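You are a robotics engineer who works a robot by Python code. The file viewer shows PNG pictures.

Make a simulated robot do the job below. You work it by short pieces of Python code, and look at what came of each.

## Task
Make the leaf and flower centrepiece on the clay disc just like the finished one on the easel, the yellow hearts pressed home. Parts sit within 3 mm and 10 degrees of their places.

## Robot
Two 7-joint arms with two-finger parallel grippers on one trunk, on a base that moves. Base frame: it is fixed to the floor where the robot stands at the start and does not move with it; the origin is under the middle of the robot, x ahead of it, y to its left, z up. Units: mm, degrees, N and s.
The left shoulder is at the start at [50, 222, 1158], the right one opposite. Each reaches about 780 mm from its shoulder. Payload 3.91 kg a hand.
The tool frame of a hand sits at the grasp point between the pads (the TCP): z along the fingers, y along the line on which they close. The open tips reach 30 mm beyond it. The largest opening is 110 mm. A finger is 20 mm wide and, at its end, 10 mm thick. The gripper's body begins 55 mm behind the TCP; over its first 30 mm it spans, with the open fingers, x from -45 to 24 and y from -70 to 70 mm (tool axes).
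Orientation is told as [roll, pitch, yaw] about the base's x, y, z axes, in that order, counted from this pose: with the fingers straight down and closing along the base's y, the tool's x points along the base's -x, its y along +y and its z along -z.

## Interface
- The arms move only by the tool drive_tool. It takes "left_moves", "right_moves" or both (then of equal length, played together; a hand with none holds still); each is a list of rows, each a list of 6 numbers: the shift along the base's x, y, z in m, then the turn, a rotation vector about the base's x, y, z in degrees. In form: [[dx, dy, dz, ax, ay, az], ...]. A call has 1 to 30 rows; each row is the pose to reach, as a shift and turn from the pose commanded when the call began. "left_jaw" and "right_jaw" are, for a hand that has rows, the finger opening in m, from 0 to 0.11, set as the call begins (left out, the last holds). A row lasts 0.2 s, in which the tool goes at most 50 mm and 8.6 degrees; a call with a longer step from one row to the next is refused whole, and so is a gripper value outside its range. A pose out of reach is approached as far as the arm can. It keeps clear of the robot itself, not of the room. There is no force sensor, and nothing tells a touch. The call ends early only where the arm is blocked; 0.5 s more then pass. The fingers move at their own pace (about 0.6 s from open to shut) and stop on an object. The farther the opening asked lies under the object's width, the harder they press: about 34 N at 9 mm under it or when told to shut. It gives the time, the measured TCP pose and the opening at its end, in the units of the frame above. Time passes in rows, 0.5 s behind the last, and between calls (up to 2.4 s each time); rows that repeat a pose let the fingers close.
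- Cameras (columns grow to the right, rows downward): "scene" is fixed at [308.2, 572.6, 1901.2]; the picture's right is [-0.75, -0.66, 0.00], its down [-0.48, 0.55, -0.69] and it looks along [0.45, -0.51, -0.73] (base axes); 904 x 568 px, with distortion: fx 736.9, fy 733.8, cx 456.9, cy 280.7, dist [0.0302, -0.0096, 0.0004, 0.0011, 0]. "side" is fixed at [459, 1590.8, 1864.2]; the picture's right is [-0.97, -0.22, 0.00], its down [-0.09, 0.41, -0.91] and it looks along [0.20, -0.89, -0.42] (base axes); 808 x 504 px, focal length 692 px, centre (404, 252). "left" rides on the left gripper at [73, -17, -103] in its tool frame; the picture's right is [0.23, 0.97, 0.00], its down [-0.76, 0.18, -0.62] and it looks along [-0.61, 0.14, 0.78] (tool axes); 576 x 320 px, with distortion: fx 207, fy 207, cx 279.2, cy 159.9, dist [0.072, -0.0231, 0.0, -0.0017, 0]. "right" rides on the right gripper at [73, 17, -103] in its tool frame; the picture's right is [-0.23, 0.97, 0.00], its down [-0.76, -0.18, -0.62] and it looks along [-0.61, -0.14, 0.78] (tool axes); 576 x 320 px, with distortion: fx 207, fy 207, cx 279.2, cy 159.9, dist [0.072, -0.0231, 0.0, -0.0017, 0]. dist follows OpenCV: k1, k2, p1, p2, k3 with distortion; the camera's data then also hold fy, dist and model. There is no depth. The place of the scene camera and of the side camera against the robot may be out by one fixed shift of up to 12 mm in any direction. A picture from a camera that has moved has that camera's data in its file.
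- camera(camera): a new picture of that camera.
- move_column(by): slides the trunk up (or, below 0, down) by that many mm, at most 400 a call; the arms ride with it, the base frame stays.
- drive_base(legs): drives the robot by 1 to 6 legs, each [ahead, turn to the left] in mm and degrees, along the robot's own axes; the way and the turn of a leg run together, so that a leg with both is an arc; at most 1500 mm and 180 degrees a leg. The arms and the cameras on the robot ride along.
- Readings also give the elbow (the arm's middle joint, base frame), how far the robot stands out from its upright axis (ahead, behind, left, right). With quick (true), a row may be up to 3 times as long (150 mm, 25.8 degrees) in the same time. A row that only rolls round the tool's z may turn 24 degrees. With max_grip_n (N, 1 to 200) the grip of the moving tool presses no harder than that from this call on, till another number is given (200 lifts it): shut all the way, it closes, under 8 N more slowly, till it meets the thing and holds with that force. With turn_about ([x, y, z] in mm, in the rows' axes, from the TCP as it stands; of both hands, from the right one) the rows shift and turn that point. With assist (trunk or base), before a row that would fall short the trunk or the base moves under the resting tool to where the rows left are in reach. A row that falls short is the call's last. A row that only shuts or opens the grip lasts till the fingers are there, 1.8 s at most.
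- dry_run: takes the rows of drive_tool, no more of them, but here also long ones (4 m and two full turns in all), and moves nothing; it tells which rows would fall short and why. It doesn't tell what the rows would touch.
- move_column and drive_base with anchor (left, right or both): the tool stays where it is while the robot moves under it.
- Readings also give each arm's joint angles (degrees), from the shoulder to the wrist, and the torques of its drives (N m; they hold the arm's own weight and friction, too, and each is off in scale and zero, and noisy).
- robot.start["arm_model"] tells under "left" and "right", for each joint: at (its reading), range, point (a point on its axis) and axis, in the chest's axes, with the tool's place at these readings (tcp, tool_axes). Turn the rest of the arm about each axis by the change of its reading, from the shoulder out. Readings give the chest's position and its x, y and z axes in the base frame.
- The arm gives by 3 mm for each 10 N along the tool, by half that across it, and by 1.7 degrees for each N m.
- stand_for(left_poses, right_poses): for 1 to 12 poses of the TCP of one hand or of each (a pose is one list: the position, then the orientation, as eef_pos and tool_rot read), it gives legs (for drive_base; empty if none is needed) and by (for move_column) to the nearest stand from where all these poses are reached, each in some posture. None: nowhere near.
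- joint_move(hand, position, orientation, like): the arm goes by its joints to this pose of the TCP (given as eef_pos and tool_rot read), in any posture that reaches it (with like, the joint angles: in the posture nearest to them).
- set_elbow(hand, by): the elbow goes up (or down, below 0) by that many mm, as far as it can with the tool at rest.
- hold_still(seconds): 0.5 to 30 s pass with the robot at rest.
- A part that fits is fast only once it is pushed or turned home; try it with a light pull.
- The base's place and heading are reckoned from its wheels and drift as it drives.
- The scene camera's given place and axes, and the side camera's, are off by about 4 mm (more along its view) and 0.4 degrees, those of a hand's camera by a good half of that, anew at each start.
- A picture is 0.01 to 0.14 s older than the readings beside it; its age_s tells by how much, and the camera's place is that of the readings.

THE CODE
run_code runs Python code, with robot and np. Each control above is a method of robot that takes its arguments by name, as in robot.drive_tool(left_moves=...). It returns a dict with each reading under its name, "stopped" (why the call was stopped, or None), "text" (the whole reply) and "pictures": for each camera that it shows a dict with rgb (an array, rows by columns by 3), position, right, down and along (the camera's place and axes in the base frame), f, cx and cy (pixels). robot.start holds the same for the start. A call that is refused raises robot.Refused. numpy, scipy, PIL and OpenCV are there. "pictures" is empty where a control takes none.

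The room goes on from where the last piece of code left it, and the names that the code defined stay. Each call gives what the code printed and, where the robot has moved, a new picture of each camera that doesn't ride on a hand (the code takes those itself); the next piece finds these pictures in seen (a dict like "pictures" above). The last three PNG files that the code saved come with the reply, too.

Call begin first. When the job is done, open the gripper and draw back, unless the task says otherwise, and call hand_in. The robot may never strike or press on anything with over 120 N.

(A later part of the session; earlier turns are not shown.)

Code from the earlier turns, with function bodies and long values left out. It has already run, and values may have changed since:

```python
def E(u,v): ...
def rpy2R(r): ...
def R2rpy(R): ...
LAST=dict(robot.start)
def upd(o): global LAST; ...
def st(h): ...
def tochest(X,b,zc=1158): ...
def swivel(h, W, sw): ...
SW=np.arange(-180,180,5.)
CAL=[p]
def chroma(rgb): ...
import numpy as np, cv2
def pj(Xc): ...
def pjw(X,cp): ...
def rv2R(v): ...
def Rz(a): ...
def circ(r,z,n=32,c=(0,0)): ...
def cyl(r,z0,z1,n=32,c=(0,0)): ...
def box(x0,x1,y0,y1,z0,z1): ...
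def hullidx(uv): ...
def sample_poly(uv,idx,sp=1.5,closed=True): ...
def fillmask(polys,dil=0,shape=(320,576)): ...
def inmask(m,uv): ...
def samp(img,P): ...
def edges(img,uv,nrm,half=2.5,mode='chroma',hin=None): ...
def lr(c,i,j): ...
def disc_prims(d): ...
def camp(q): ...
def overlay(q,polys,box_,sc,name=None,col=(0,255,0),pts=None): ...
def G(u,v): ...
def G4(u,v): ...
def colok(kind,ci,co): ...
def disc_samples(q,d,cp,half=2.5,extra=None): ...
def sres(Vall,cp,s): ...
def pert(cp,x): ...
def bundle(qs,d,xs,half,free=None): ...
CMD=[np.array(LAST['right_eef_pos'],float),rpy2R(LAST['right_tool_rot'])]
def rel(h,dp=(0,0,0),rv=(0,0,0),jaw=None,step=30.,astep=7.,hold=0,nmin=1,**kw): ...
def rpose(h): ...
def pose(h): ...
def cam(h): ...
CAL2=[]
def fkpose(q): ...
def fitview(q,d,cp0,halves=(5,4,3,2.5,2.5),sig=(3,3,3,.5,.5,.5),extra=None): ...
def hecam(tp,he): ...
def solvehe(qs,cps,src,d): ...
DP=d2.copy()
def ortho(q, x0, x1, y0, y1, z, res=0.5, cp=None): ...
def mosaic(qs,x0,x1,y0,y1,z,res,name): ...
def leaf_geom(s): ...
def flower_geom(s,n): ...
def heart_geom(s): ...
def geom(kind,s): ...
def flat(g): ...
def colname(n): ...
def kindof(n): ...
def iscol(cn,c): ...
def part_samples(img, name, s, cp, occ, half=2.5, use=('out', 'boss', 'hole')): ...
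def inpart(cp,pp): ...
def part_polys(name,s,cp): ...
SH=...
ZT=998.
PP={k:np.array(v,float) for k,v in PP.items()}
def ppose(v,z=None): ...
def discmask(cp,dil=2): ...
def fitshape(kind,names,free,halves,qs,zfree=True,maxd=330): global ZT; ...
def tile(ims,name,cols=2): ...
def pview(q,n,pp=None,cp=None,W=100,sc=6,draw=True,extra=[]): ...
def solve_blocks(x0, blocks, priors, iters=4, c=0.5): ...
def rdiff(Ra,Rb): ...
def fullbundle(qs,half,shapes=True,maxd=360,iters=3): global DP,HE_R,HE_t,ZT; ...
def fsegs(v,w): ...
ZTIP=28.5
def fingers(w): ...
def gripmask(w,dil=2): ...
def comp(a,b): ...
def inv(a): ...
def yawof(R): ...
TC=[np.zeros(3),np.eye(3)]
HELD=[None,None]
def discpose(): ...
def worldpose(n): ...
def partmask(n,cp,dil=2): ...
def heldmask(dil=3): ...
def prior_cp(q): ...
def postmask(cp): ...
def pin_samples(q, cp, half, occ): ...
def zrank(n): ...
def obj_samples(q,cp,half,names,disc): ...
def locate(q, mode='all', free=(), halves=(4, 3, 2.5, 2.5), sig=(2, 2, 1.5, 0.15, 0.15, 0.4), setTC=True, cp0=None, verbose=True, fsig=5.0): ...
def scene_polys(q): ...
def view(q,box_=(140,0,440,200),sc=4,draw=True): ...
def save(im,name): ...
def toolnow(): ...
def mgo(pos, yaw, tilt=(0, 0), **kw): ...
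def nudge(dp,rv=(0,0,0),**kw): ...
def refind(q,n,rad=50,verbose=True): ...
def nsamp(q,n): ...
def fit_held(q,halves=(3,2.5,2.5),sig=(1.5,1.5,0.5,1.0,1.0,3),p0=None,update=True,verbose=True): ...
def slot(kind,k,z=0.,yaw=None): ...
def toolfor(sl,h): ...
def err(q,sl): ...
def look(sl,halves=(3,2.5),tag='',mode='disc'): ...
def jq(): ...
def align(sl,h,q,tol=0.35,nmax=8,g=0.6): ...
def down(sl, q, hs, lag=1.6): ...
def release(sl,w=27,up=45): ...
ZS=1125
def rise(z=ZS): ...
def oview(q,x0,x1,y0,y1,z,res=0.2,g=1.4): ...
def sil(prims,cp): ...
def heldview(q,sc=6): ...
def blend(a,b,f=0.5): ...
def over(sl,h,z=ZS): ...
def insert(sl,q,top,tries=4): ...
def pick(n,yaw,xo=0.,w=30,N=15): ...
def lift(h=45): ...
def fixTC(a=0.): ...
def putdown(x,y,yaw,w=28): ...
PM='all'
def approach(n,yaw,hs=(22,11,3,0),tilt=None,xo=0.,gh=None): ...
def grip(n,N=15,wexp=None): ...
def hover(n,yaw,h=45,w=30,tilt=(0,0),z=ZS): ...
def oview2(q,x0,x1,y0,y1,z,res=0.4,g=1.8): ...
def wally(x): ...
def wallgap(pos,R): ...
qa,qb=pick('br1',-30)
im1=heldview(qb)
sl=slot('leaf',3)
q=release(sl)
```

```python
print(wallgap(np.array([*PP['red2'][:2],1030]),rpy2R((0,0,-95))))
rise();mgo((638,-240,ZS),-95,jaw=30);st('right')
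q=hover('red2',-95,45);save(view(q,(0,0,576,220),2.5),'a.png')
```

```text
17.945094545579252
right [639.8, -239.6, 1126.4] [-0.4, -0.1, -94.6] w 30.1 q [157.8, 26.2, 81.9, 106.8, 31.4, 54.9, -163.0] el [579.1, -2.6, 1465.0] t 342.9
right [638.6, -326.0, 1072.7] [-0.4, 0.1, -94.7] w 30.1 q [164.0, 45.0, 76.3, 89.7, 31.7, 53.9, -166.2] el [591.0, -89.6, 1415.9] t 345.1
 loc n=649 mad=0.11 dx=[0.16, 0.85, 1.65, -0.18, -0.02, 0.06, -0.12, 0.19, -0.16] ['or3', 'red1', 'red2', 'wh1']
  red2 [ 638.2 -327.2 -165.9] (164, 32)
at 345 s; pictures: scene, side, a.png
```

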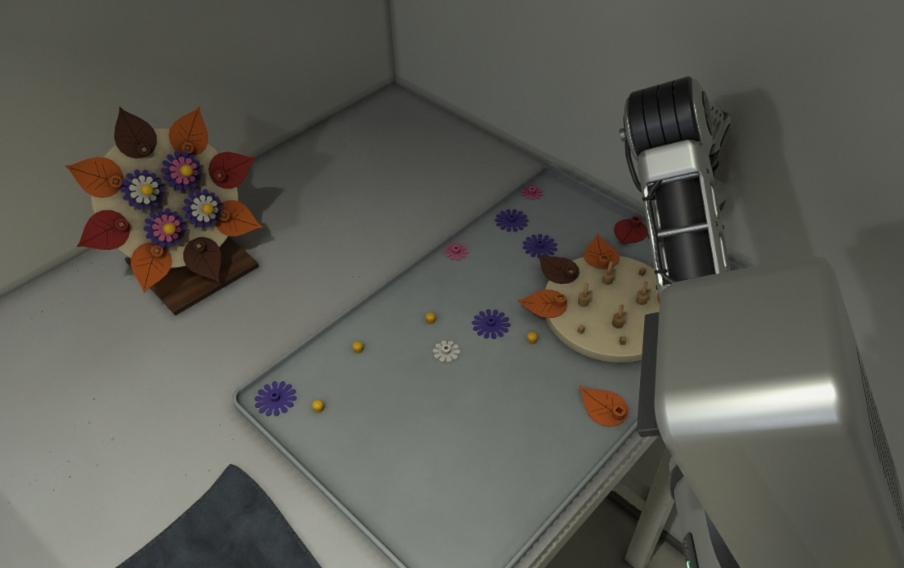

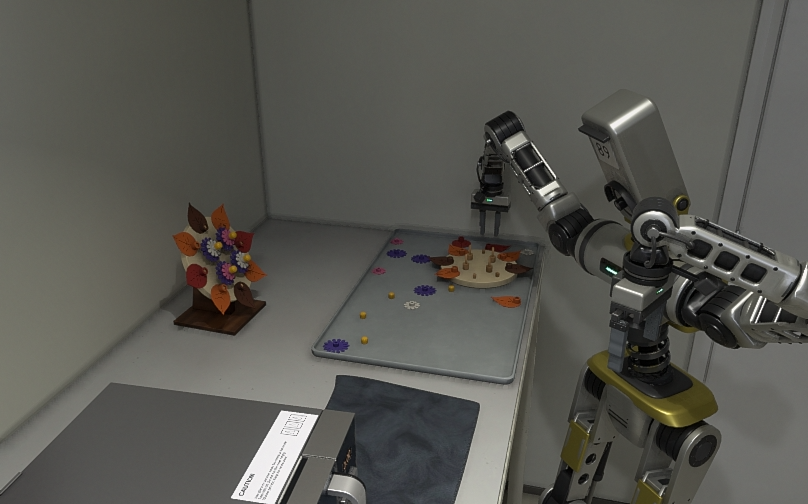

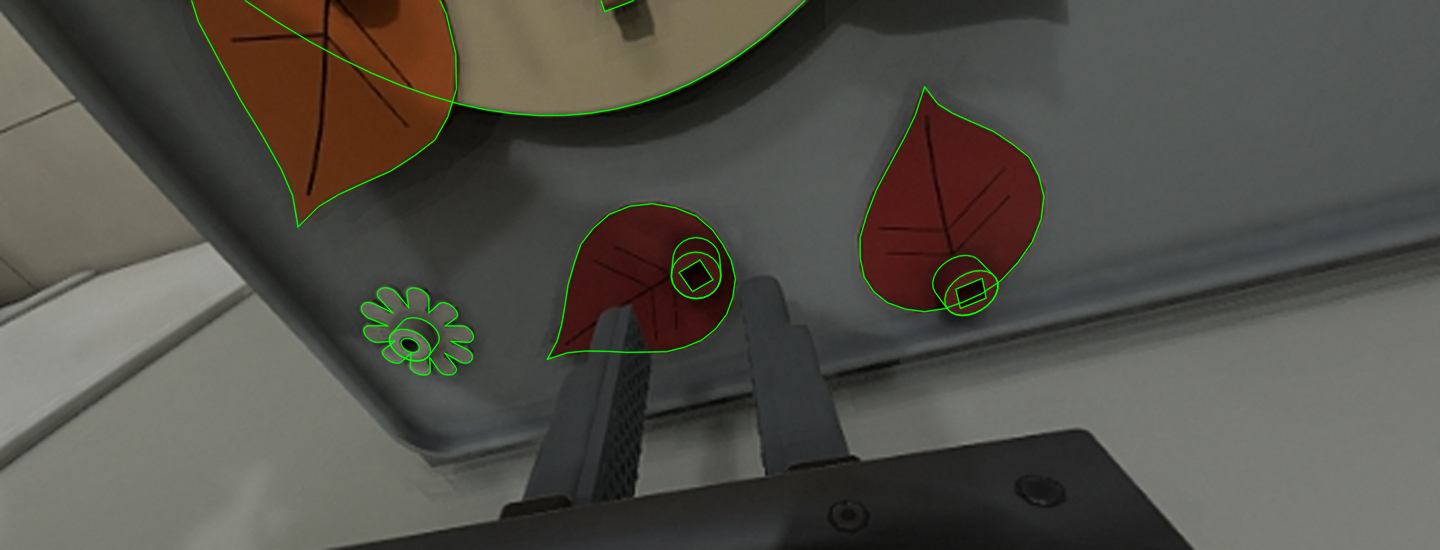

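```python
approach('red2',-98);qa=grip('red2');qb=lift();st('right');im1=heldview(qb)
rise();mgo((638,-240,ZS),-104)
sl=slot('leaf',1);q=over(sl,25);q=insert(sl,q,10.8);q=release(sl)
save(im1,'b.png');save(view(q,sc=3),'a.png')
```

```text
h 22 part in tool [0.76, 0.77, 54.18] tips over tray 25.7 n 717 (164, 36) mad 0.12 dx [-0.2, 0.7, -0.7, -0.0, 0.1, -0.0, 0.1, -0.0, -0.1]
 h 11 part in tool [0.26, 0.13, 42.7] tips over tray 14.2 n 770 (164, 37) mad 0.14 dx [0.3, 0.1, -0.0, -0.1, 0.1, 0.1, 0.0, -0.0, -0.0]
 h 3 part in tool [0.26, 0.57, 34.97] tips over tray 6.5 n 797 (170, 39) mad 0.15 dx [0.1, -0.2, 0.2, -0.2, 0.0, -0.0, -0.0, 0.0, -0.0]
 h 0 part in tool [0.05, 0.69, 32.9] tips over tray 4.4 n 797 (169, 39) mad 0.15 dx [0.2, 0.1, -0.4, -0.2, 0.0, -0.1, 0.0, -0.0, -0.0]
 width 15.9
 in tool [-0.15, 0.11, 33.08] yaw -67.8 (131, 21) [0.2, 0.5, -0.1, -0.2, 0.0, -0.0, -0.5, -0.1, 0.3]
 held red2 [0.66, 0.59, 31.58] tilt [0.7, -1.0] yaw -67.5 n 143 29 mad 0.12 sd [0.21, 0.12, 0.36, 0.37, 0.36, 0.2]
right [639.7, -326.4, 1075.5] [0.0, 0.6, -97.9] w 15.9 q [164.5, 45.3, 75.4, 88.7, 32.2, 55.1, -163.6] el [589.6, -92.8, 1421.0] t 352.7
right [649.4, -83.1, 1124.8] [0.0, 0.3, 156.5] w 15.9 q [123.2, 0.5, 85.3, 129.4, 61.2, 72.6, -63.4] el [614.2, 193.0, 1390.5] t 358.5
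   err [-1.19, -0.25, 76.27] [0.4, -0.0, 0.2] n 798 mad 0.14 tq [7.17, -2.24, -4.2, -1.68]
   err [-0.04, -0.2, 25.94] [-0.3, 0.0, 0.2] n 914 mad 0.18 tq [7.2, -2.37, -3.75, -0.52]
  al14.5 err [-0.11, -0.03, 14.38] [-0.3, 0.1, 0.3] n 896 mad 0.18 tq [7.19, -2.88, -4.06, -0.64]
  al12.2 err [-0.82, -0.51, 11.19] [-0.3, 0.2, 0.3] n 900 mad 0.19 tq [6.46, -2.57, -4.21, -1.06]
  al12.2 err [0.02, 0.12, 12.26] [-0.3, 0.1, 0.3] n 888 mad 0.18 tq [6.96, -2.64, -4.09, -0.67]
  dn10.0 err [-0.1, 0.26, 9.57] [-0.3, 0.1, 0.3] n 901 mad 0.19 tq [6.7, -2.85, -4.05, -0.42]
  dn8.0 err [-0.18, 0.24, 8.55] [-0.3, 0.1, 0.3] n 898 mad 0.19 tq [6.72, -2.09, -4.14, -0.75]
 held red2 [0.41, 0.53, 31.94] tilt [0.7, -0.3] yaw -67.6 n 135 20 mad 0.13 sd [0.21, 0.13, 0.38, 0.38, 0.38, 0.2]
  dn5.4 err [0.14, -0.34, 4.78] [-0.4, 0.1, 0.3] n 899 mad 0.19 tq [6.88, -2.64, -4.2, -0.4]
  dn2.8 err [-0.38, 0.3, 2.79] [-0.4, 0.1, 0.3] n 894 mad 0.20 tq [7.12, -2.18, -4.06, -0.38]
  dn0.2 err [-0.38, 0.26, -0.19] [-0.3, 0.0, 0.3] n 899 mad 0.20 tq [7.21, -2.29, -4.31, -0.62]
 loc n=976 mad=0.15 dx=[0.48, 0.15, 0.07, 0.01, -0.08, -0.04, -0.15, 0.21, 0.17] ['disc', 'or3', 'or4', 'br1', 'red2']
 placed red2 offset [0.03, 0.25, 0.0] yaw 0.2 (123, 0)
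at 370 s; pictures: scene, side, b.png, a.png
```

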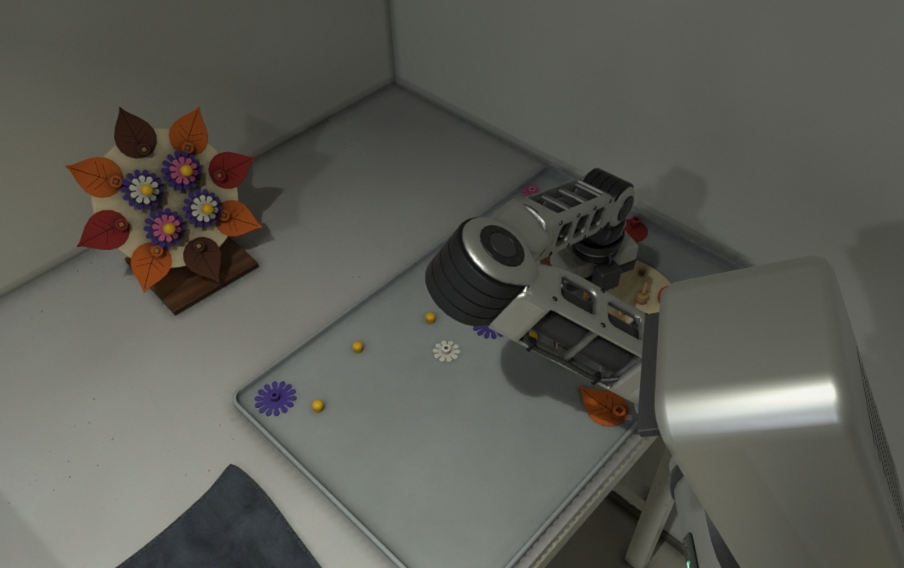

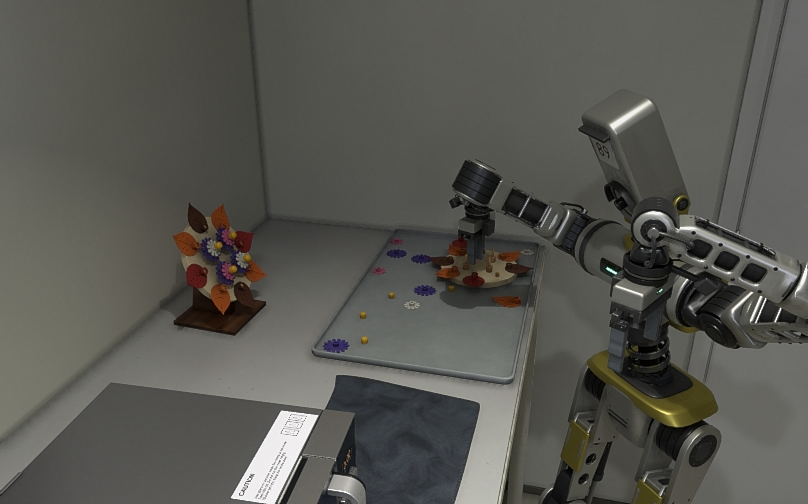

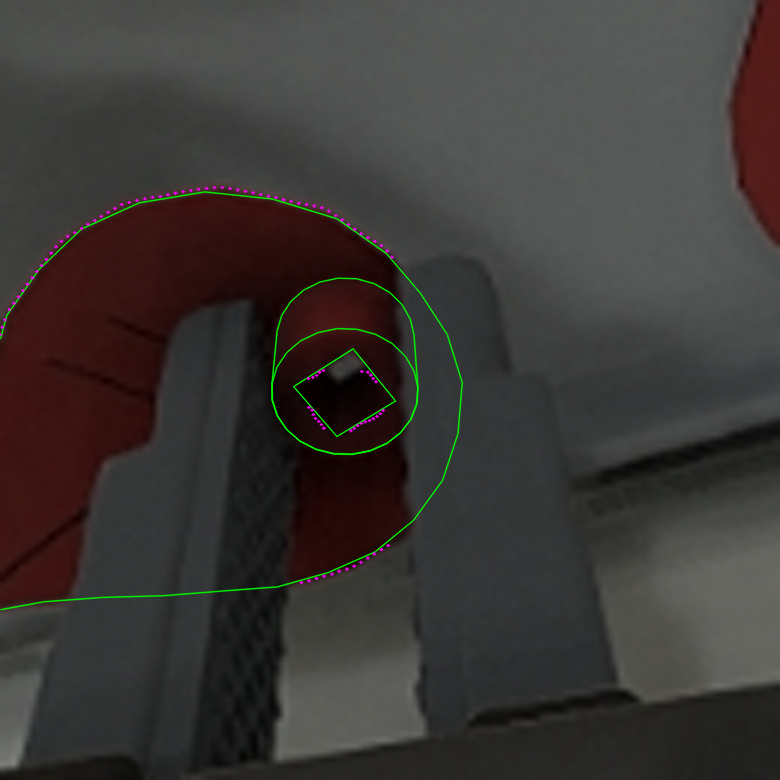

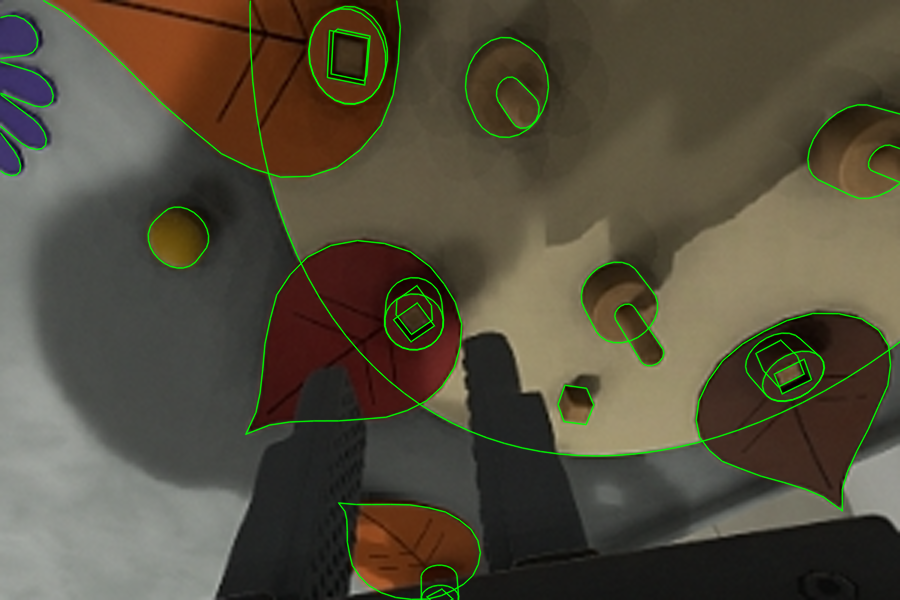

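```python
tl=(-16,0);Rt=rv2R([-16,0,0])@rpy2R((0,0,-92))
tip=np.array([*PP['red1'][:2],ZT+55]);tg=tip-Rt@np.array([-1.7,0.3,ZTIP]);print(tg,wallgap(tg,Rt))
rise();mgo((727,-230,ZS),-100,jaw=30);st('right')
mgo((727,-290,1105),-92,tl,hold=1);st('right')
q=cam('right');locate(q,'all',['red1']);print(wallgap(*q['tool']))
mgo(tg,-92,tl,hold=2,step=12);st('right')
q=cam('right');locate(q,'all',['red1']);print(wallgap(*q['tool']),PP['red1'],nsamp(q,'red1'),q['tq'])
save(view(q,(0,0,576,220),2.5),'a.png')
```

```text
[ 727.3 -354.3 1077.8] 15.652777763651727
right [725.9, -230.9, 1125.0] [-0.3, 0.2, -99.8] w 30.1 q [146.7, 30.7, 90.8, 92.3, 37.5, 62.7, -149.0] el [621.8, 8.5, 1435.5] t 374.1
right [727.8, -288.1, 1106.1] [0.2, -16.0, -91.6] w 30.1 q [142.5, 33.4, 91.9, 92.6, 35.8, 45.9, -156.5] el [636.2, 8.9, 1414.9] t 375.0
 loc n=757 mad=0.16 dx=[-0.66, -0.67, 0.48, 0.05, -0.01, 0.04, -0.17, -0.12, -0.09] ['disc', 'or2', 'or3', 'red1', 'pink1', 'wh1']
81.32854907998808
right [727.2, -354.0, 1077.9] [0.2, -15.9, -91.7] w 30.1 q [144.9, 47.0, 88.9, 78.9, 35.0, 46.9, -158.0] el [642.3, -56.3, 1382.1] t 376.8
 loc n=348 mad=0.09 dx=[0.62, 0.43, -0.09, -0.01, -0.0, 0.08, 0.21, 0.17, 0.07] ['red1', 'wh1']
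14.675375584587925 [ 727.5 -363.7   99.8] (243, 31) [2.25, -11.8, -3.04, -2.91, 0.04, -0.26, -0.31]
at 377 s; pictures: scene, side, a.png
```

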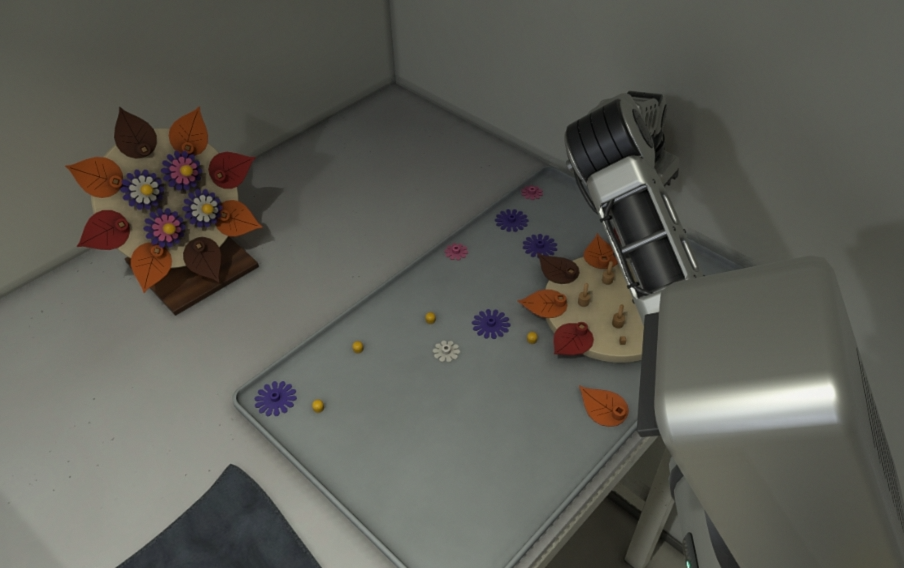

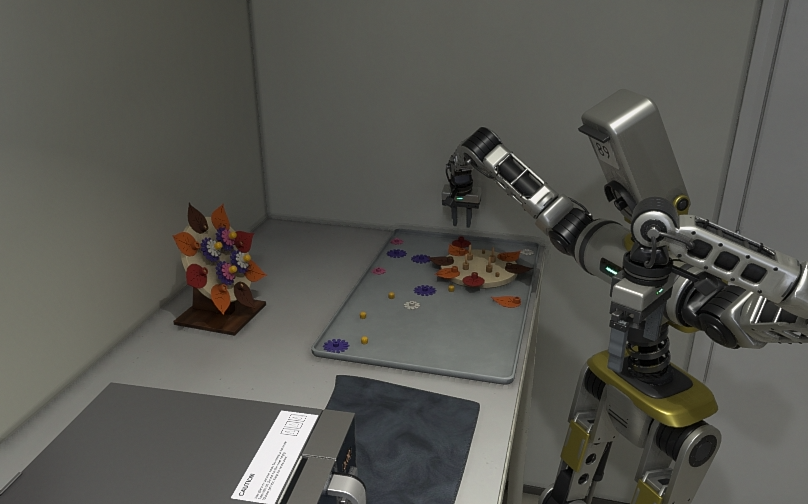

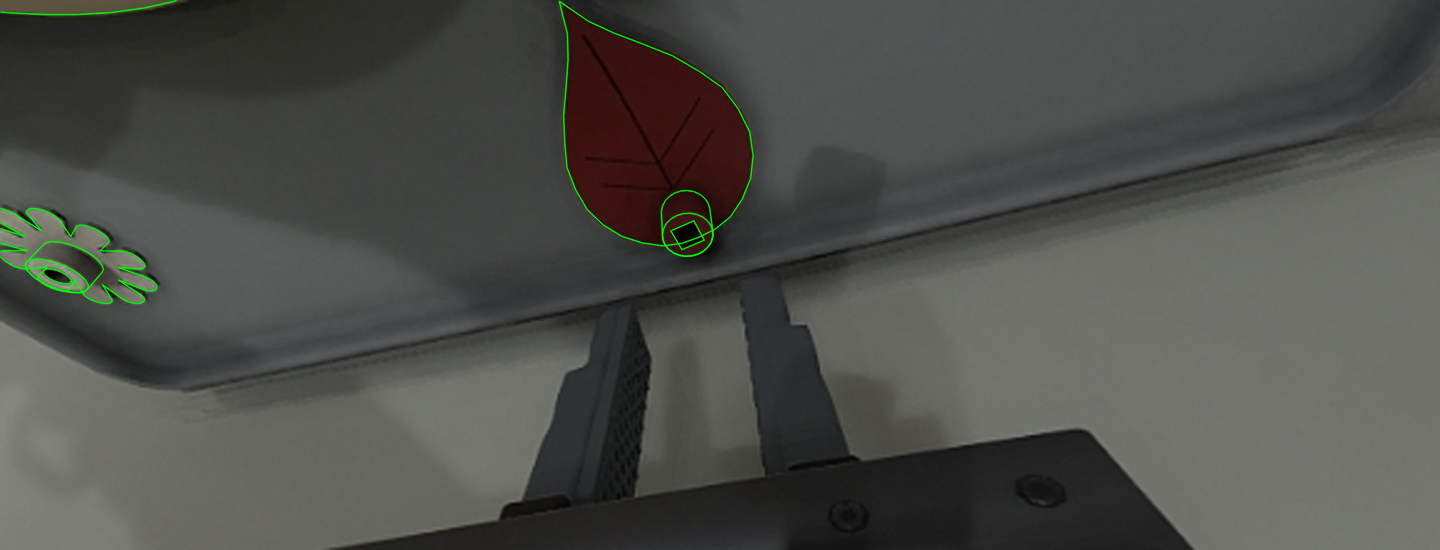

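```python
def putdown2(x,y,pyaw,w=28):
    n=HELD[0];rise();t=comp((np.array([x,y,ZT+25.]),Rz(pyaw)),inv(HELD[1]));r=R2rpy(t[1]);tl=rdiff(t[1],rpy2R((0,0,r[2])))[:2]
    mgo((t[0][0],t[0][1],ZS),r[2],tl);mgo(t[0],r[2],tl,hold=2,step=20);st('right')
    for h in(8,2.5,0.2,None):
        q=cam('right');locate(q,'all',halves=(4,3,2.5),verbose=False);p=comp(q['tool'],HELD[1]);a=rdiff(p[1],Rz(pyaw));print('  over tray %.1f'%(p[0][2]-ZT),a,q['n'],'%.2f'%q['mad'])
        if q['n']<80: raise RuntimeError('poor localisation')
        if h is not None: nudge((0,0,ZT+h-p[0][2]),-a*(h==8),hold=2)
    rel('right',jaw=w,hold=3);PP[n]=np.array([p[0][0],p[0][1],yawof(p[1])]);HELD[0]=None
    nudge((0,0,18),step=8);nudge((0,0,25),step=20);q=cam('right');locate(q,'all',[n]);print(PP[n],nsamp(q,n));return q
approach('red1',-92,tilt=(-16,0,0),xo=-2,gh=6.6);qa=grip('red1');qb=lift(60);st('right');save(heldview(qb),'b.png')
nudge((0,60,35),step=20);st('right')
q=putdown2(855,-112,99.8);save(view(q,sc=3),'a.png')
```

```text
h 22 part in tool [7.59, 0.4, 55.44] tips over tray 28.5 n 330 (262, 33) mad 0.09 dx [-0.9, 0.1, -0.2, -0.0, -0.0, 0.1, -0.3, -0.1, -0.0]
 h 11 part in tool [4.29, 0.3, 45.98] tips over tray 18.5 n 290 (244, 36) mad 0.09 dx [-0.3, -0.2, 0.3, -0.0, -0.1, 0.0, 0.0, 0.2, 0.1]
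 h 3 part in tool [0.57, 0.54, 38.05] tips over tray 9.8 n 227 (227, 35) mad 0.11 dx [-0.1, -0.0, -0.5, -0.1, -0.1, -0.0, 0.3, 0.1, -0.0]
 h 0 part in tool [-0.29, -0.55, 34.24] tips over tray 5.9 n 227 (227, 35) mad 0.09 dx [0.0, 0.1, -0.0, -0.1, -0.1, 0.0, -0.1, -0.4, -0.0]
 width 16.4
 in tool [0.15, 0.19, 33.86] yaw -164.7 (203, 21) [-0.1, -0.0, -0.3, -0.1, -0.1, -0.0, 0.9, 0.3, 2.9]
 held red1 [0.49, 0.26, 33.75] tilt [-15.9, 1.1] yaw -164.8 n 214 28 mad 0.10 sd [0.14, 0.08, 0.18, 0.24, 0.33, 0.22]
right [729.6, -354.9, 1089.2] [0.3, -15.6, -92.0] w 16.4 q [144.8, 45.9, 87.7, 78.4, 35.7, 49.3, -158.0] el [641.9, -52.5, 1387.1] t 385.0
right [728.1, -293.4, 1124.9] [0.3, -15.6, -92.0] w 16.4 q [143.4, 32.9, 89.3, 90.4, 35.3, 49.7, -156.3] el [634.4, 10.7, 1418.1] t 386.4
right [856.4, -104.3, 1053.7] [0.1, -15.5, -94.7] w 16.3 q [118.1, 17.1, 113.5, 84.2, 42.8, 54.4, -126.0] el [668.9, 130.3, 1350.3] t 389.7
  over tray 25.6 [0.2 0.4 0.3] 927 0.21
  over tray 8.5 [-0.  -0.  -0.3] 566 0.18
  over tray 2.3 [-0.1 -0.  -0.3] 536 0.17
  over tray 0.2 [-0.1 -0.  -0.2] 486 0.17
 loc n=1265 mad=0.18 dx=[-0.26, -0.55, 0.42, 0.05, -0.12, 0.02, -0.08, -0.24, 0.28] ['disc', 'br2', 'or4', 'red2', 'red1', 'pur1', 'pur2', 'pur3', 'pink2', 'y3']
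[ 856.1 -112.8   99.9] (246, 31)
at 395 s; pictures: scene, side, b.png, a.png
```

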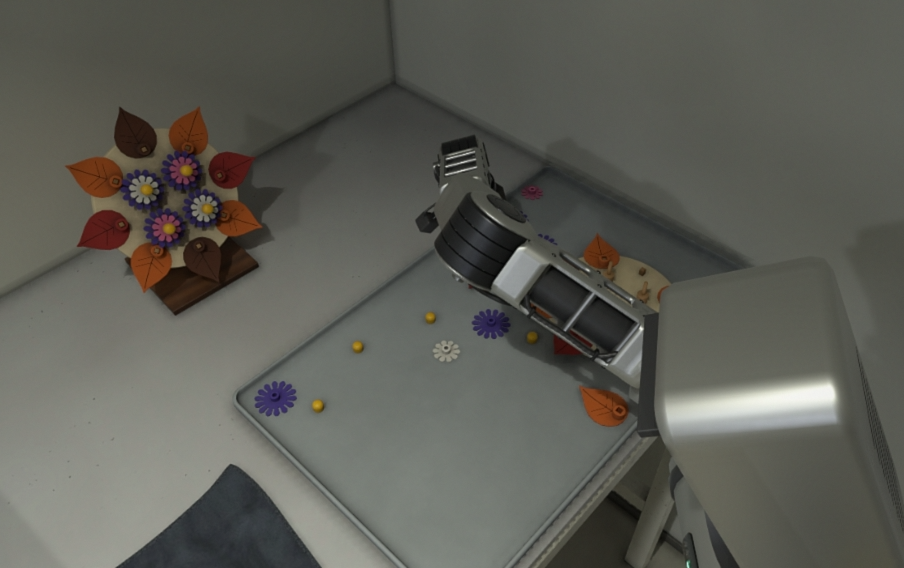

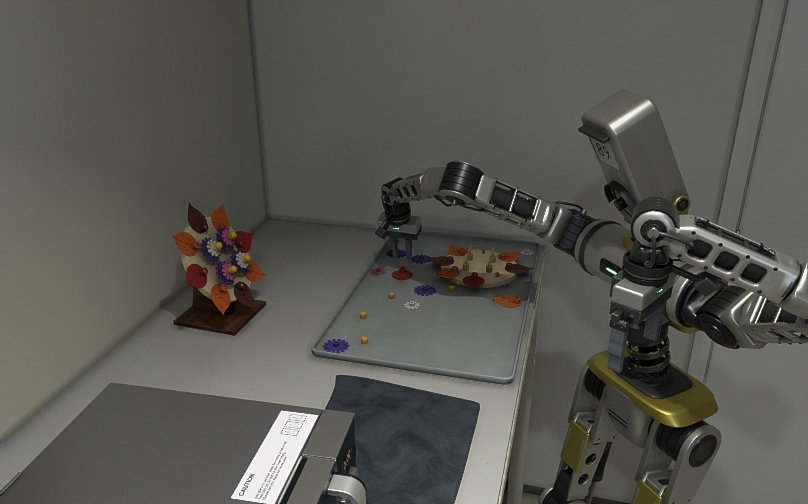

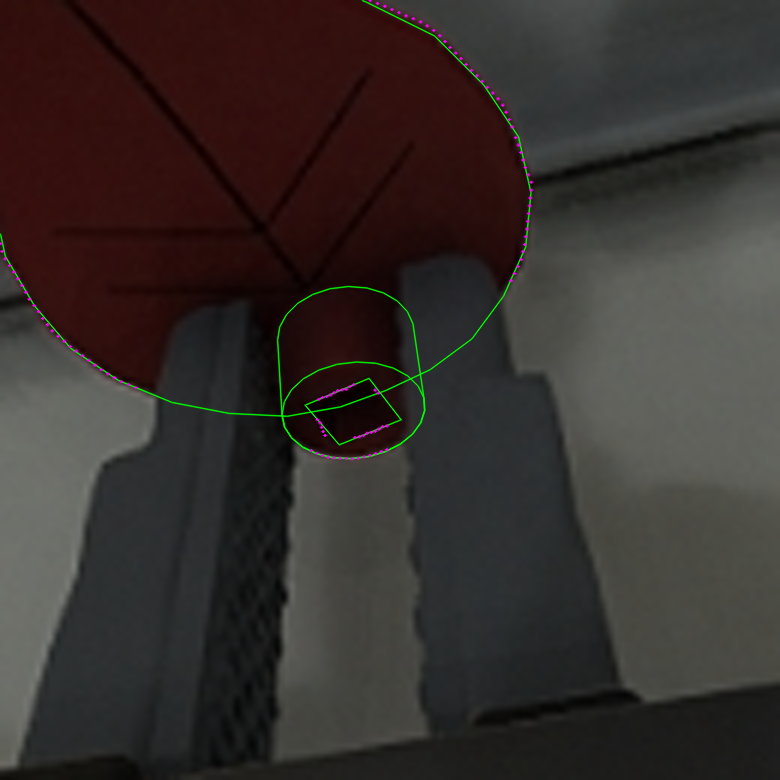

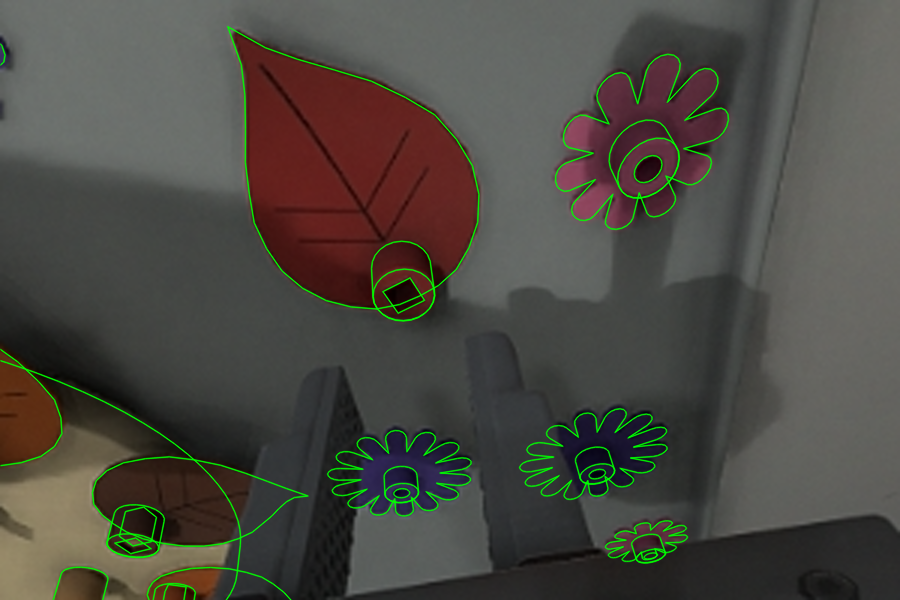

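```python
fixTC(0)
qa,qb=pick('red1',66);im1=heldview(qb)
sl=slot('leaf',5);q=over(sl,25);q=insert(sl,q,10.8);q=release(sl)
save(view(q,sc=3),'a.png')
```

```text
right [856.1, -112.4, 1068.9] [-0.3, -0.2, 66.0] w 30.2 q [101.1, 20.7, 92.6, 80.1, 78.9, 85.3, 53.7] el [697.8, 129.7, 1278.5] t 404.1
 loc n=760 mad=0.14 dx=[-0.55, -0.21, -0.66, 0.14, -0.24, -0.08, -0.14, -0.06, -0.28] ['or4', 'red2', 'red1', 'pur1', 'pur2', 'pur3', 'pink2', 'y3']
  red1 [ 856.  -112.9   99.6] (155, 32)
 h 22 part in tool [1.26, 1.44, 54.5] tips over tray 26.0 n 768 (162, 36) mad 0.15 dx [-0.4, 0.3, -0.3, 0.1, -0.2, 0.0, -0.0, 0.0, 0.1]
 h 11 part in tool [0.03, -0.19, 42.51] tips over tray 14.0 n 781 (145, 38) mad 0.17 dx [-0.3, -0.4, -0.1, 0.1, -0.1, -0.0, 0.0, -0.0, 0.0]
 h 3 part in tool [0.76, 1.16, 36.24] tips over tray 7.7 n 783 (154, 38) mad 0.17 dx [0.1, 0.5, -0.4, 0.0, -0.0, 0.0, 0.0, -0.0, 0.3]
 h 0 part in tool [0.15, 0.25, 32.06] tips over tray 3.6 n 738 (151, 38) mad 0.17 dx [0.3, -0.1, -0.0, -0.0, 0.0, 0.1, 0.0, -0.1, 0.1]
 width 16.9
 in tool [0.07, 0.32, 32.03] yaw 33.8 (139, 33) [-0.2, -0.1, -0.1, 0.0, -0.0, 0.0, -0.1, 0.0, -0.2]
 held red1 [0.95, 0.17, 30.89] tilt [-0.5, 0.5] yaw 33.7 n 146 34 mad 0.13 sd [0.24, 0.11, 0.37, 0.4, 0.34, 0.28]
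right [647.4, -248.3, 1124.2] [-0.5, -0.2, -125.3] w 16.9 q [146.7, 29.7, 79.1, 103.7, 43.7, 62.3, -141.0] el [621.9, 10.0, 1435.3] t 419.1
   err [0.69, 0.25, 77.09] [0.1, -0.0, 0.1] n 774 mad 0.13 tq [1.59, -9.04, -3.19, -2.65]
   err [0.23, -0.41, 24.73] [0.0, 0.0, -0.0] n 942 mad 0.19 tq [2.98, -9.57, -3.51, -1.95]
  al14.5 err [0.52, -0.43, 15.02] [0.0, 0.0, -0.1] n 993 mad 0.19 tq [1.65, -9.24, -3.36, -1.98]
  al14.5 err [-0.13, 0.31, 14.97] [0.0, 0.0, -0.1] n 988 mad 0.18 tq [1.97, -9.26, -3.15, -1.73]
  al12.2 err [0.34, 0.09, 11.23] [0.0, 0.0, -0.1] n 1015 mad 0.20 tq [2.38, -9.31, -3.21, -2.03]
  al12.2 err [-0.53, -0.6, 12.11] [0.0, -0.0, -0.1] n 1000 mad 0.19 tq [1.84, -9.95, -3.3, -2.06]
  al12.2 err [0.34, 0.1, 12.04] [0.0, 0.0, -0.1] n 1002 mad 0.19 tq [2.05, -9.35, -3.33, -2.11]
  al12.2 err [-0.54, -0.67, 13.13] [0.0, 0.0, -0.1] n 1005 mad 0.18 tq [2.05, -9.54, -3.02, -2.2]
  al12.2 err [-1.01, 0.2, 12.01] [0.0, 0.0, -0.1] n 1004 mad 0.17 tq [2.03, -9.17, -3.4, -1.83]
  al12.2 err [0.48, 0.1, 12.09] [0.0, 0.0, -0.0] n 1003 mad 0.20 tq [1.96, -8.85, -3.57, -2.22]
  al12.2 err [0.4, 0.04, 13.02] [0.0, 0.0, -0.1] n 995 mad 0.19 tq [1.99, -9.52, -2.95, -2.28]
  al12.2 err [0.54, 0.14, 12.07] [0.0, -0.0, -0.0] n 1006 mad 0.21 tq [2.23, -9.31, -3.34, -2.0]
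  dn10.0 err [0.43, 0.18, 9.42] [0.0, 0.0, -0.1] n 1016 mad 0.20 tq [2.27, -9.13, -3.02, -1.73]
  dn8.0 err [-0.01, 0.59, 7.87] [0.0, -0.0, -0.0] n 1015 mad 0.20 tq [1.53, -8.98, -3.67, -1.89]
 held red1 [0.62, 0.38, 31.18] tilt [-0.4, 0.4] yaw 33.4 n 149 38 mad 0.11 sd [0.24, 0.12, 0.37, 0.42, 0.32, 0.34]
  dn5.4 err [0.06, 0.43, 5.73] [0.0, 0.0, -0.1] n 1035 mad 0.19 tq [2.12, -9.29, -3.2, -1.96]
  dn2.8 err [-0.03, 0.26, 3.1] [0.0, -0.0, -0.1] n 1028 mad 0.21 tq [1.64, -9.3, -3.32, -1.86]
  dn0.2 err [-0.1, 0.27, 0.64] [0.0, -0.0, -0.1] n 1028 mad 0.19 tq [1.93, -9.84, -3.13, -1.81]
 loc n=970 mad=0.17 dx=[-0.03, 1.04, -0.06, 0.11, -0.2, -0.04, -0.22, 0.08, -0.43] ['disc', 'or2', 'or3', 'br1', 'red1']
 placed red1 offset [-0.11, 0.21, 0.0] yaw -0.4 (121, 0)
at 435 s; pictures: scene, side, a.png
```

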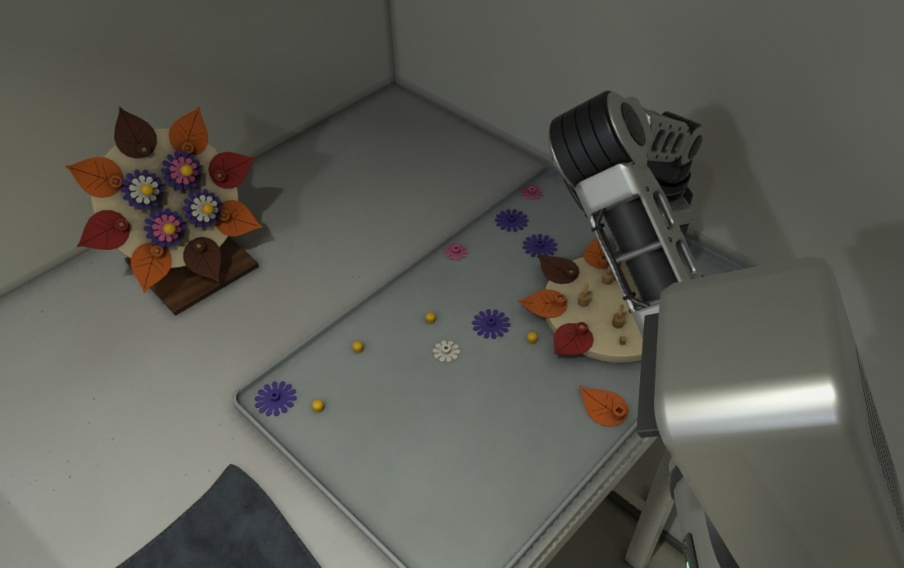

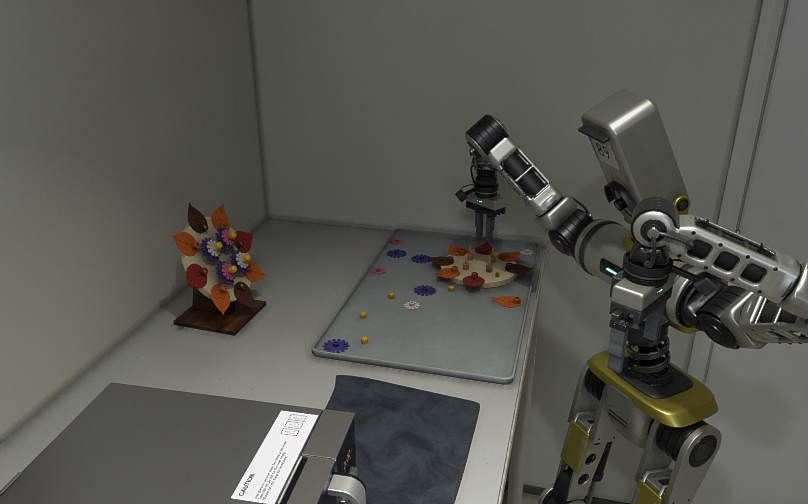

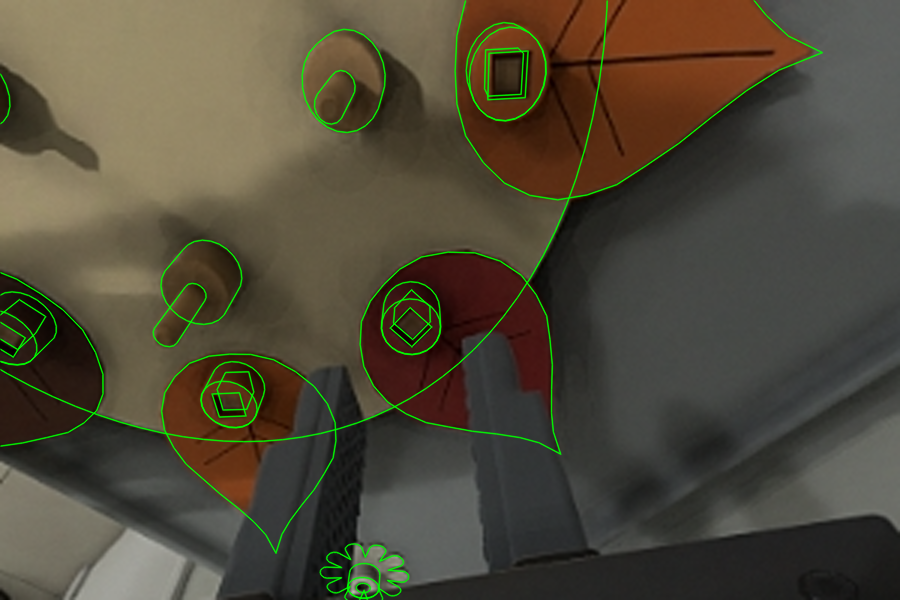

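```python
rise();mgo((680,-120,1150),90);st('right')
def frange(X,b,zc=1228,z=1030):
    W,Rb=tochest((X[0],X[1],z+190),b,zc);r=swivel('right',W,SW)
    if r is None: return None
    q,El=r;ok=(q[:,0]<165)&(q[:,1]>-19)&(q[:,2]>0)&(q[:,2]<142)&(q[:,4]<111)&(q[:,3]<138)
    return (SW[ok].min(),SW[ok].max(),int(q[0,3])) if ok.any() else None
for back in (120,160,200,240):
    for dth in (0,10,20,30):
        b=(230-back*np.cos(np.radians(40)),192-back*np.sin(np.radians(40)),40+dth)
        print(back,dth,[frange(X,b,z=z) for X,z in(((529,-5),1030),((529,-5),1125),((590,-106),1050),((590,-106),1125))])
```

```text
right [679.1, -118.5, 1150.9] [-0.3, -0.1, 90.3] w 27.0 q [110.9, 10.4, 75.5, 117.6, 67.3, 89.5, -0.8] el [662.6, 169.9, 1336.5] t 440.8
120 0 [None, (np.float64(-105.0), np.float64(30.0), 134), (np.float64(-110.0), np.float64(110.0), 122), (np.float64(-105.0), np.float64(105.0), 119)]
120 10 [None, None, (np.float64(-110.0), np.float64(110.0), 124), (np.float64(-100.0), np.float64(100.0), 121)]
120 20 [None, None, (np.float64(-110.0), np.float64(110.0), 122), (np.float64(-105.0), np.float64(105.0), 120)]
120 30 [None, None, (np.float64(-110.0), np.float64(110.0), 119), (np.float64(-105.0), np.float64(105.0), 116)]
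160 0 [(np.float64(-110.0), np.float64(45.0), 130), (np.float64(20.0), np.float64(30.0), 127), (np.float64(-110.0), np.float64(110.0), 116), (np.float64(-105.0), np.float64(105.0), 114)]
160 10 [(np.float64(-110.0), np.float64(110.0), 136), (np.float64(-100.0), np.float64(100.0), 132), (np.float64(-110.0), np.float64(110.0), 119), (np.float64(-105.0), np.float64(105.0), 116)]
160 20 [None, (np.float64(-105.0), np.float64(105.0), 135), (np.float64(-110.0), np.float64(110.0), 119), (np.float64(-105.0), np.float64(105.0), 117)]
160 30 [None, (np.float64(-105.0), np.float64(105.0), 135), (np.float64(-110.0), np.float64(110.0), 117), (np.float64(-105.0), np.float64(105.0), 114)]
200 0 [(np.float64(35.0), np.float64(40.0), 123), (np.float64(25.0), np.float64(35.0), 120), (np.float64(-110.0), np.float64(110.0), 110), (np.float64(-105.0), np.float64(105.0), 108)]
200 10 [(np.float64(-110.0), np.float64(110.0), 129), (np.float64(-100.0), np.float64(100.0), 125), (np.float64(-110.0), np.float64(110.0), 114), (np.float64(-105.0), np.float64(105.0), 111)]
200 20 [(np.float64(-110.0), np.float64(110.0), 132), (np.float64(-100.0), np.float64(100.0), 129), (np.float64(-110.0), np.float64(110.0), 115), (np.float64(-105.0), np.float64(105.0), 112)]
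200 30 [(np.float64(-110.0), np.float64(110.0), 133), (np.float64(-100.0), np.float64(100.0), 130), (np.float64(-110.0), np.float64(110.0), 113), (np.float64(-105.0), np.float64(105.0), 111)]
240 0 [(np.float64(35.0), np.float64(45.0), 114), (np.float64(30.0), np.float64(35.0), 112), (np.float64(-115.0), np.float64(115.0), 103), (np.float64(5.0), np.float64(105.0), 101)]
240 10 [(np.float64(-110.0), np.float64(70.0), 121), (np.float64(-105.0), np.float64(105.0), 118), (np.float64(-110.0), np.float64(110.0), 108), (np.float64(-105.0), np.float64(105.0), 105)]
240 20 [(np.float64(-110.0), np.float64(110.0), 125), (np.float64(-100.0), np.float64(100.0), 122), (np.float64(-110.0), np.float64(110.0), 110), (np.float64(-105.0), np.float64(105.0), 107)]
240 30 [(np.float64(-110.0), np.float64(110.0), 128), (np.float64(-100.0), np.float64(100.0), 124), (np.float64(-110.0), np.float64(110.0), 109), (np.float64(-105.0), np.float64(105.0), 107)]
at 441 s; pictures: scene, side
```

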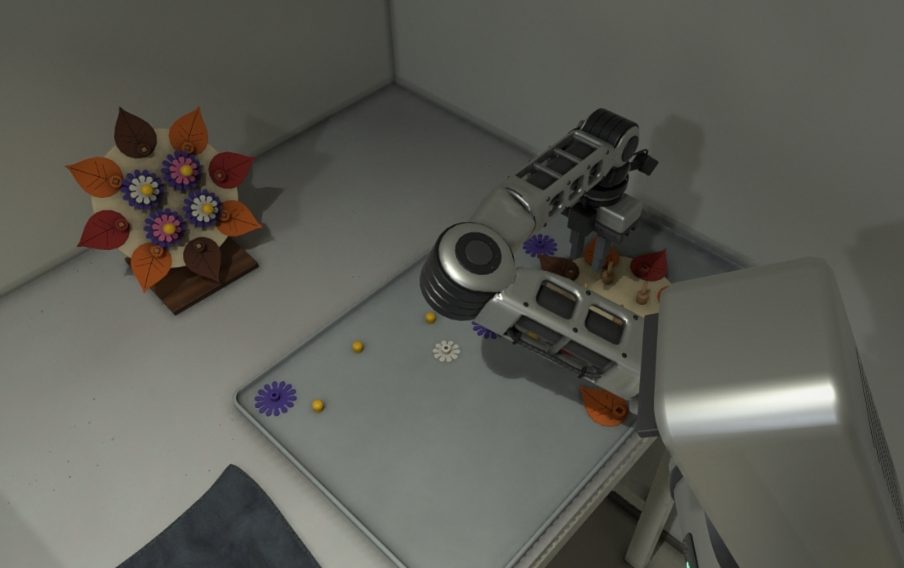

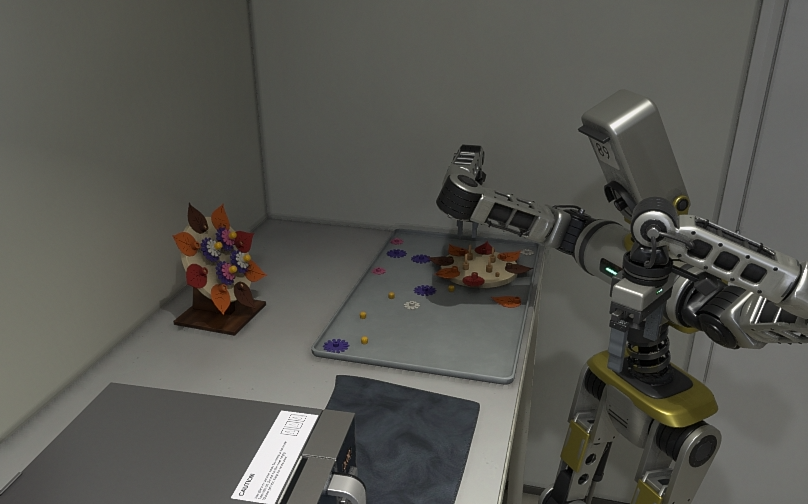

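```python
def resetcmd():
    q=dict(q=LAST['right_joint angles'],chest=(np.array(LAST['chest position']),np.array(LAST['chest axes']).T));f=fkpose(q);r=rpose('right')
    CMD[0]=(f[0]+r[0])/2;CMD[1]=r[1]
def reloc(rad=45):
    q=cam('right');q['cp']=prior_cp(q);z=1008;t=toolnow()[0];res=1.5
    x0,x1,y0,y1=t[0]-300,t[0]+300,t[1]-300,t[1]+300
    im,w=ortho(q,x0,x1,y0,y1,z,res);f=im.astype(float)
    X,Y=np.meshgrid(np.arange(x0,x1,res),np.arange(y1,y0,-res))
    ok=(w>0)&(X>520)&(Y>-370)
    obs=np.where(ok,np.where((lr(f,0,2)>0.25)|(lr(f,1,2)<-0.3),1.,-1.),0).astype(np.float32)
    polys=[circ(DP[4],DP[2],48,DP[:2])]
    for n in PP:
        if n==HELD[0] or colname(n)=='wh': continue
        g=geom(kindof(n),SH[kindof(n)]);wp=worldpose(n);polys.append((g['top'] if 'top' in g else circ(8,7))@wp[1].T+wp[0])
    m=int(rad/res);best=(-1e9,)
    for a in np.arange(-4,4.1,0.5):
        P=[]
        for V in polys:
            V=(V-t)@Rz(a).T+t;c=q['cp'][0];V=c+(V-c)*((z-c[2])/(V[:,2]-c[2]))[:,None]
            P.append(np.c_[(V[:,0]-x0)/res+m,(y1-V[:,1])/res+m])
        T=fillmask(P,0,(obs.shape[0]+2*m,obs.shape[1]+2*m)).astype(np.float32)
        r=cv2.matchTemplate(T,obs,cv2.TM_CCORR);_,mx,_,ml=cv2.minMaxLoc(r)
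        if mx>best[0]: best=(mx,a,-(ml[0]-m)*res,(ml[1]-m)*res)
    print(' coarse',best,(obs>0).sum())
    # map point p is seen at Rz(a)(p-t)+t+d in the prior frame
    a=best[1];d=np.array([best[2],best[3],0]);Ri=Rz(-a)
    TC[0]=Ri@(TC[0]-t-d)+t;TC[1]=Ri@TC[1]
    for i in range(3): locate(q,'all',halves=(7,5,4,3,2.5) if i==0 else (3,2.5),sig=(4,4,2.5,.25,.25,2))
    f=fkpose(q);TC[1]=Rz(yawof(q['tool'][1]@f[1].T));TC[0]=q['tool'][0]-TC[1]@f[0];print(' TC',TC[0],yawof(TC[1]))
    return q
mgo((740,-10,1150),60);st('right')
o=upd(robot.drive_base(legs=[[-220,0],[0,20]]));print(o['stopped'],LAST['robot x, y, heading']);resetcmd();st('right')
mgo((600,-60,1160),90,hold=2);st('right')
q=reloc();save(view(q,(0,0,576,220),2.5),'a.png')
```

```text
right [741.0, -9.1, 1149.3] [0.2, 0.0, 60.3] w 27.0 q [100.9, -6.5, 76.2, 113.6, 73.8, 99.2, 49.9] el [623.0, 253.2, 1288.5] t 442.4
None [53.4, 46.4, 59.4]
right [606.8, 28.0, 1150.3] [-0.1, 0.0, 79.6] w 27.0 q [100.9, -6.4, 76.2, 113.5, 73.9, 99.2, 49.8] el [413.5, 232.9, 1290.6] t 445.5
right [602.1, -61.6, 1158.7] [0.0, -0.2, 90.1] w 27.0 q [106.5, 6.8, 74.5, 114.1, 69.6, 95.3, 25.3] el [463.7, 189.5, 1314.1] t 446.8
 coarse (10474.0, np.float64(0.0), -3.0, 0.0) 10994
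 loc n=724 mad=0.12 dx=[-0.56, -0.06, 0.12, -0.1, 0.1, -0.16] ['disc', 'br2', 'or4', 'red2', 'or1', 'y3']
 loc n=724 mad=0.12 dx=[0.09, 0.16, 0.15, -0.09, 0.1, -0.08] ['disc', 'br2', 'or4', 'red2', 'or1', 'y3']
 loc n=723 mad=0.12 dx=[0.13, 0.18, 0.15, -0.09, 0.1, -0.04] ['disc', 'br2', 'or4', 'red2', 'or1', 'y3']
 TC [ 2.5  1.9 -0.2] -0.23538073729347306
at 447 s; pictures: scene, side, a.png
```

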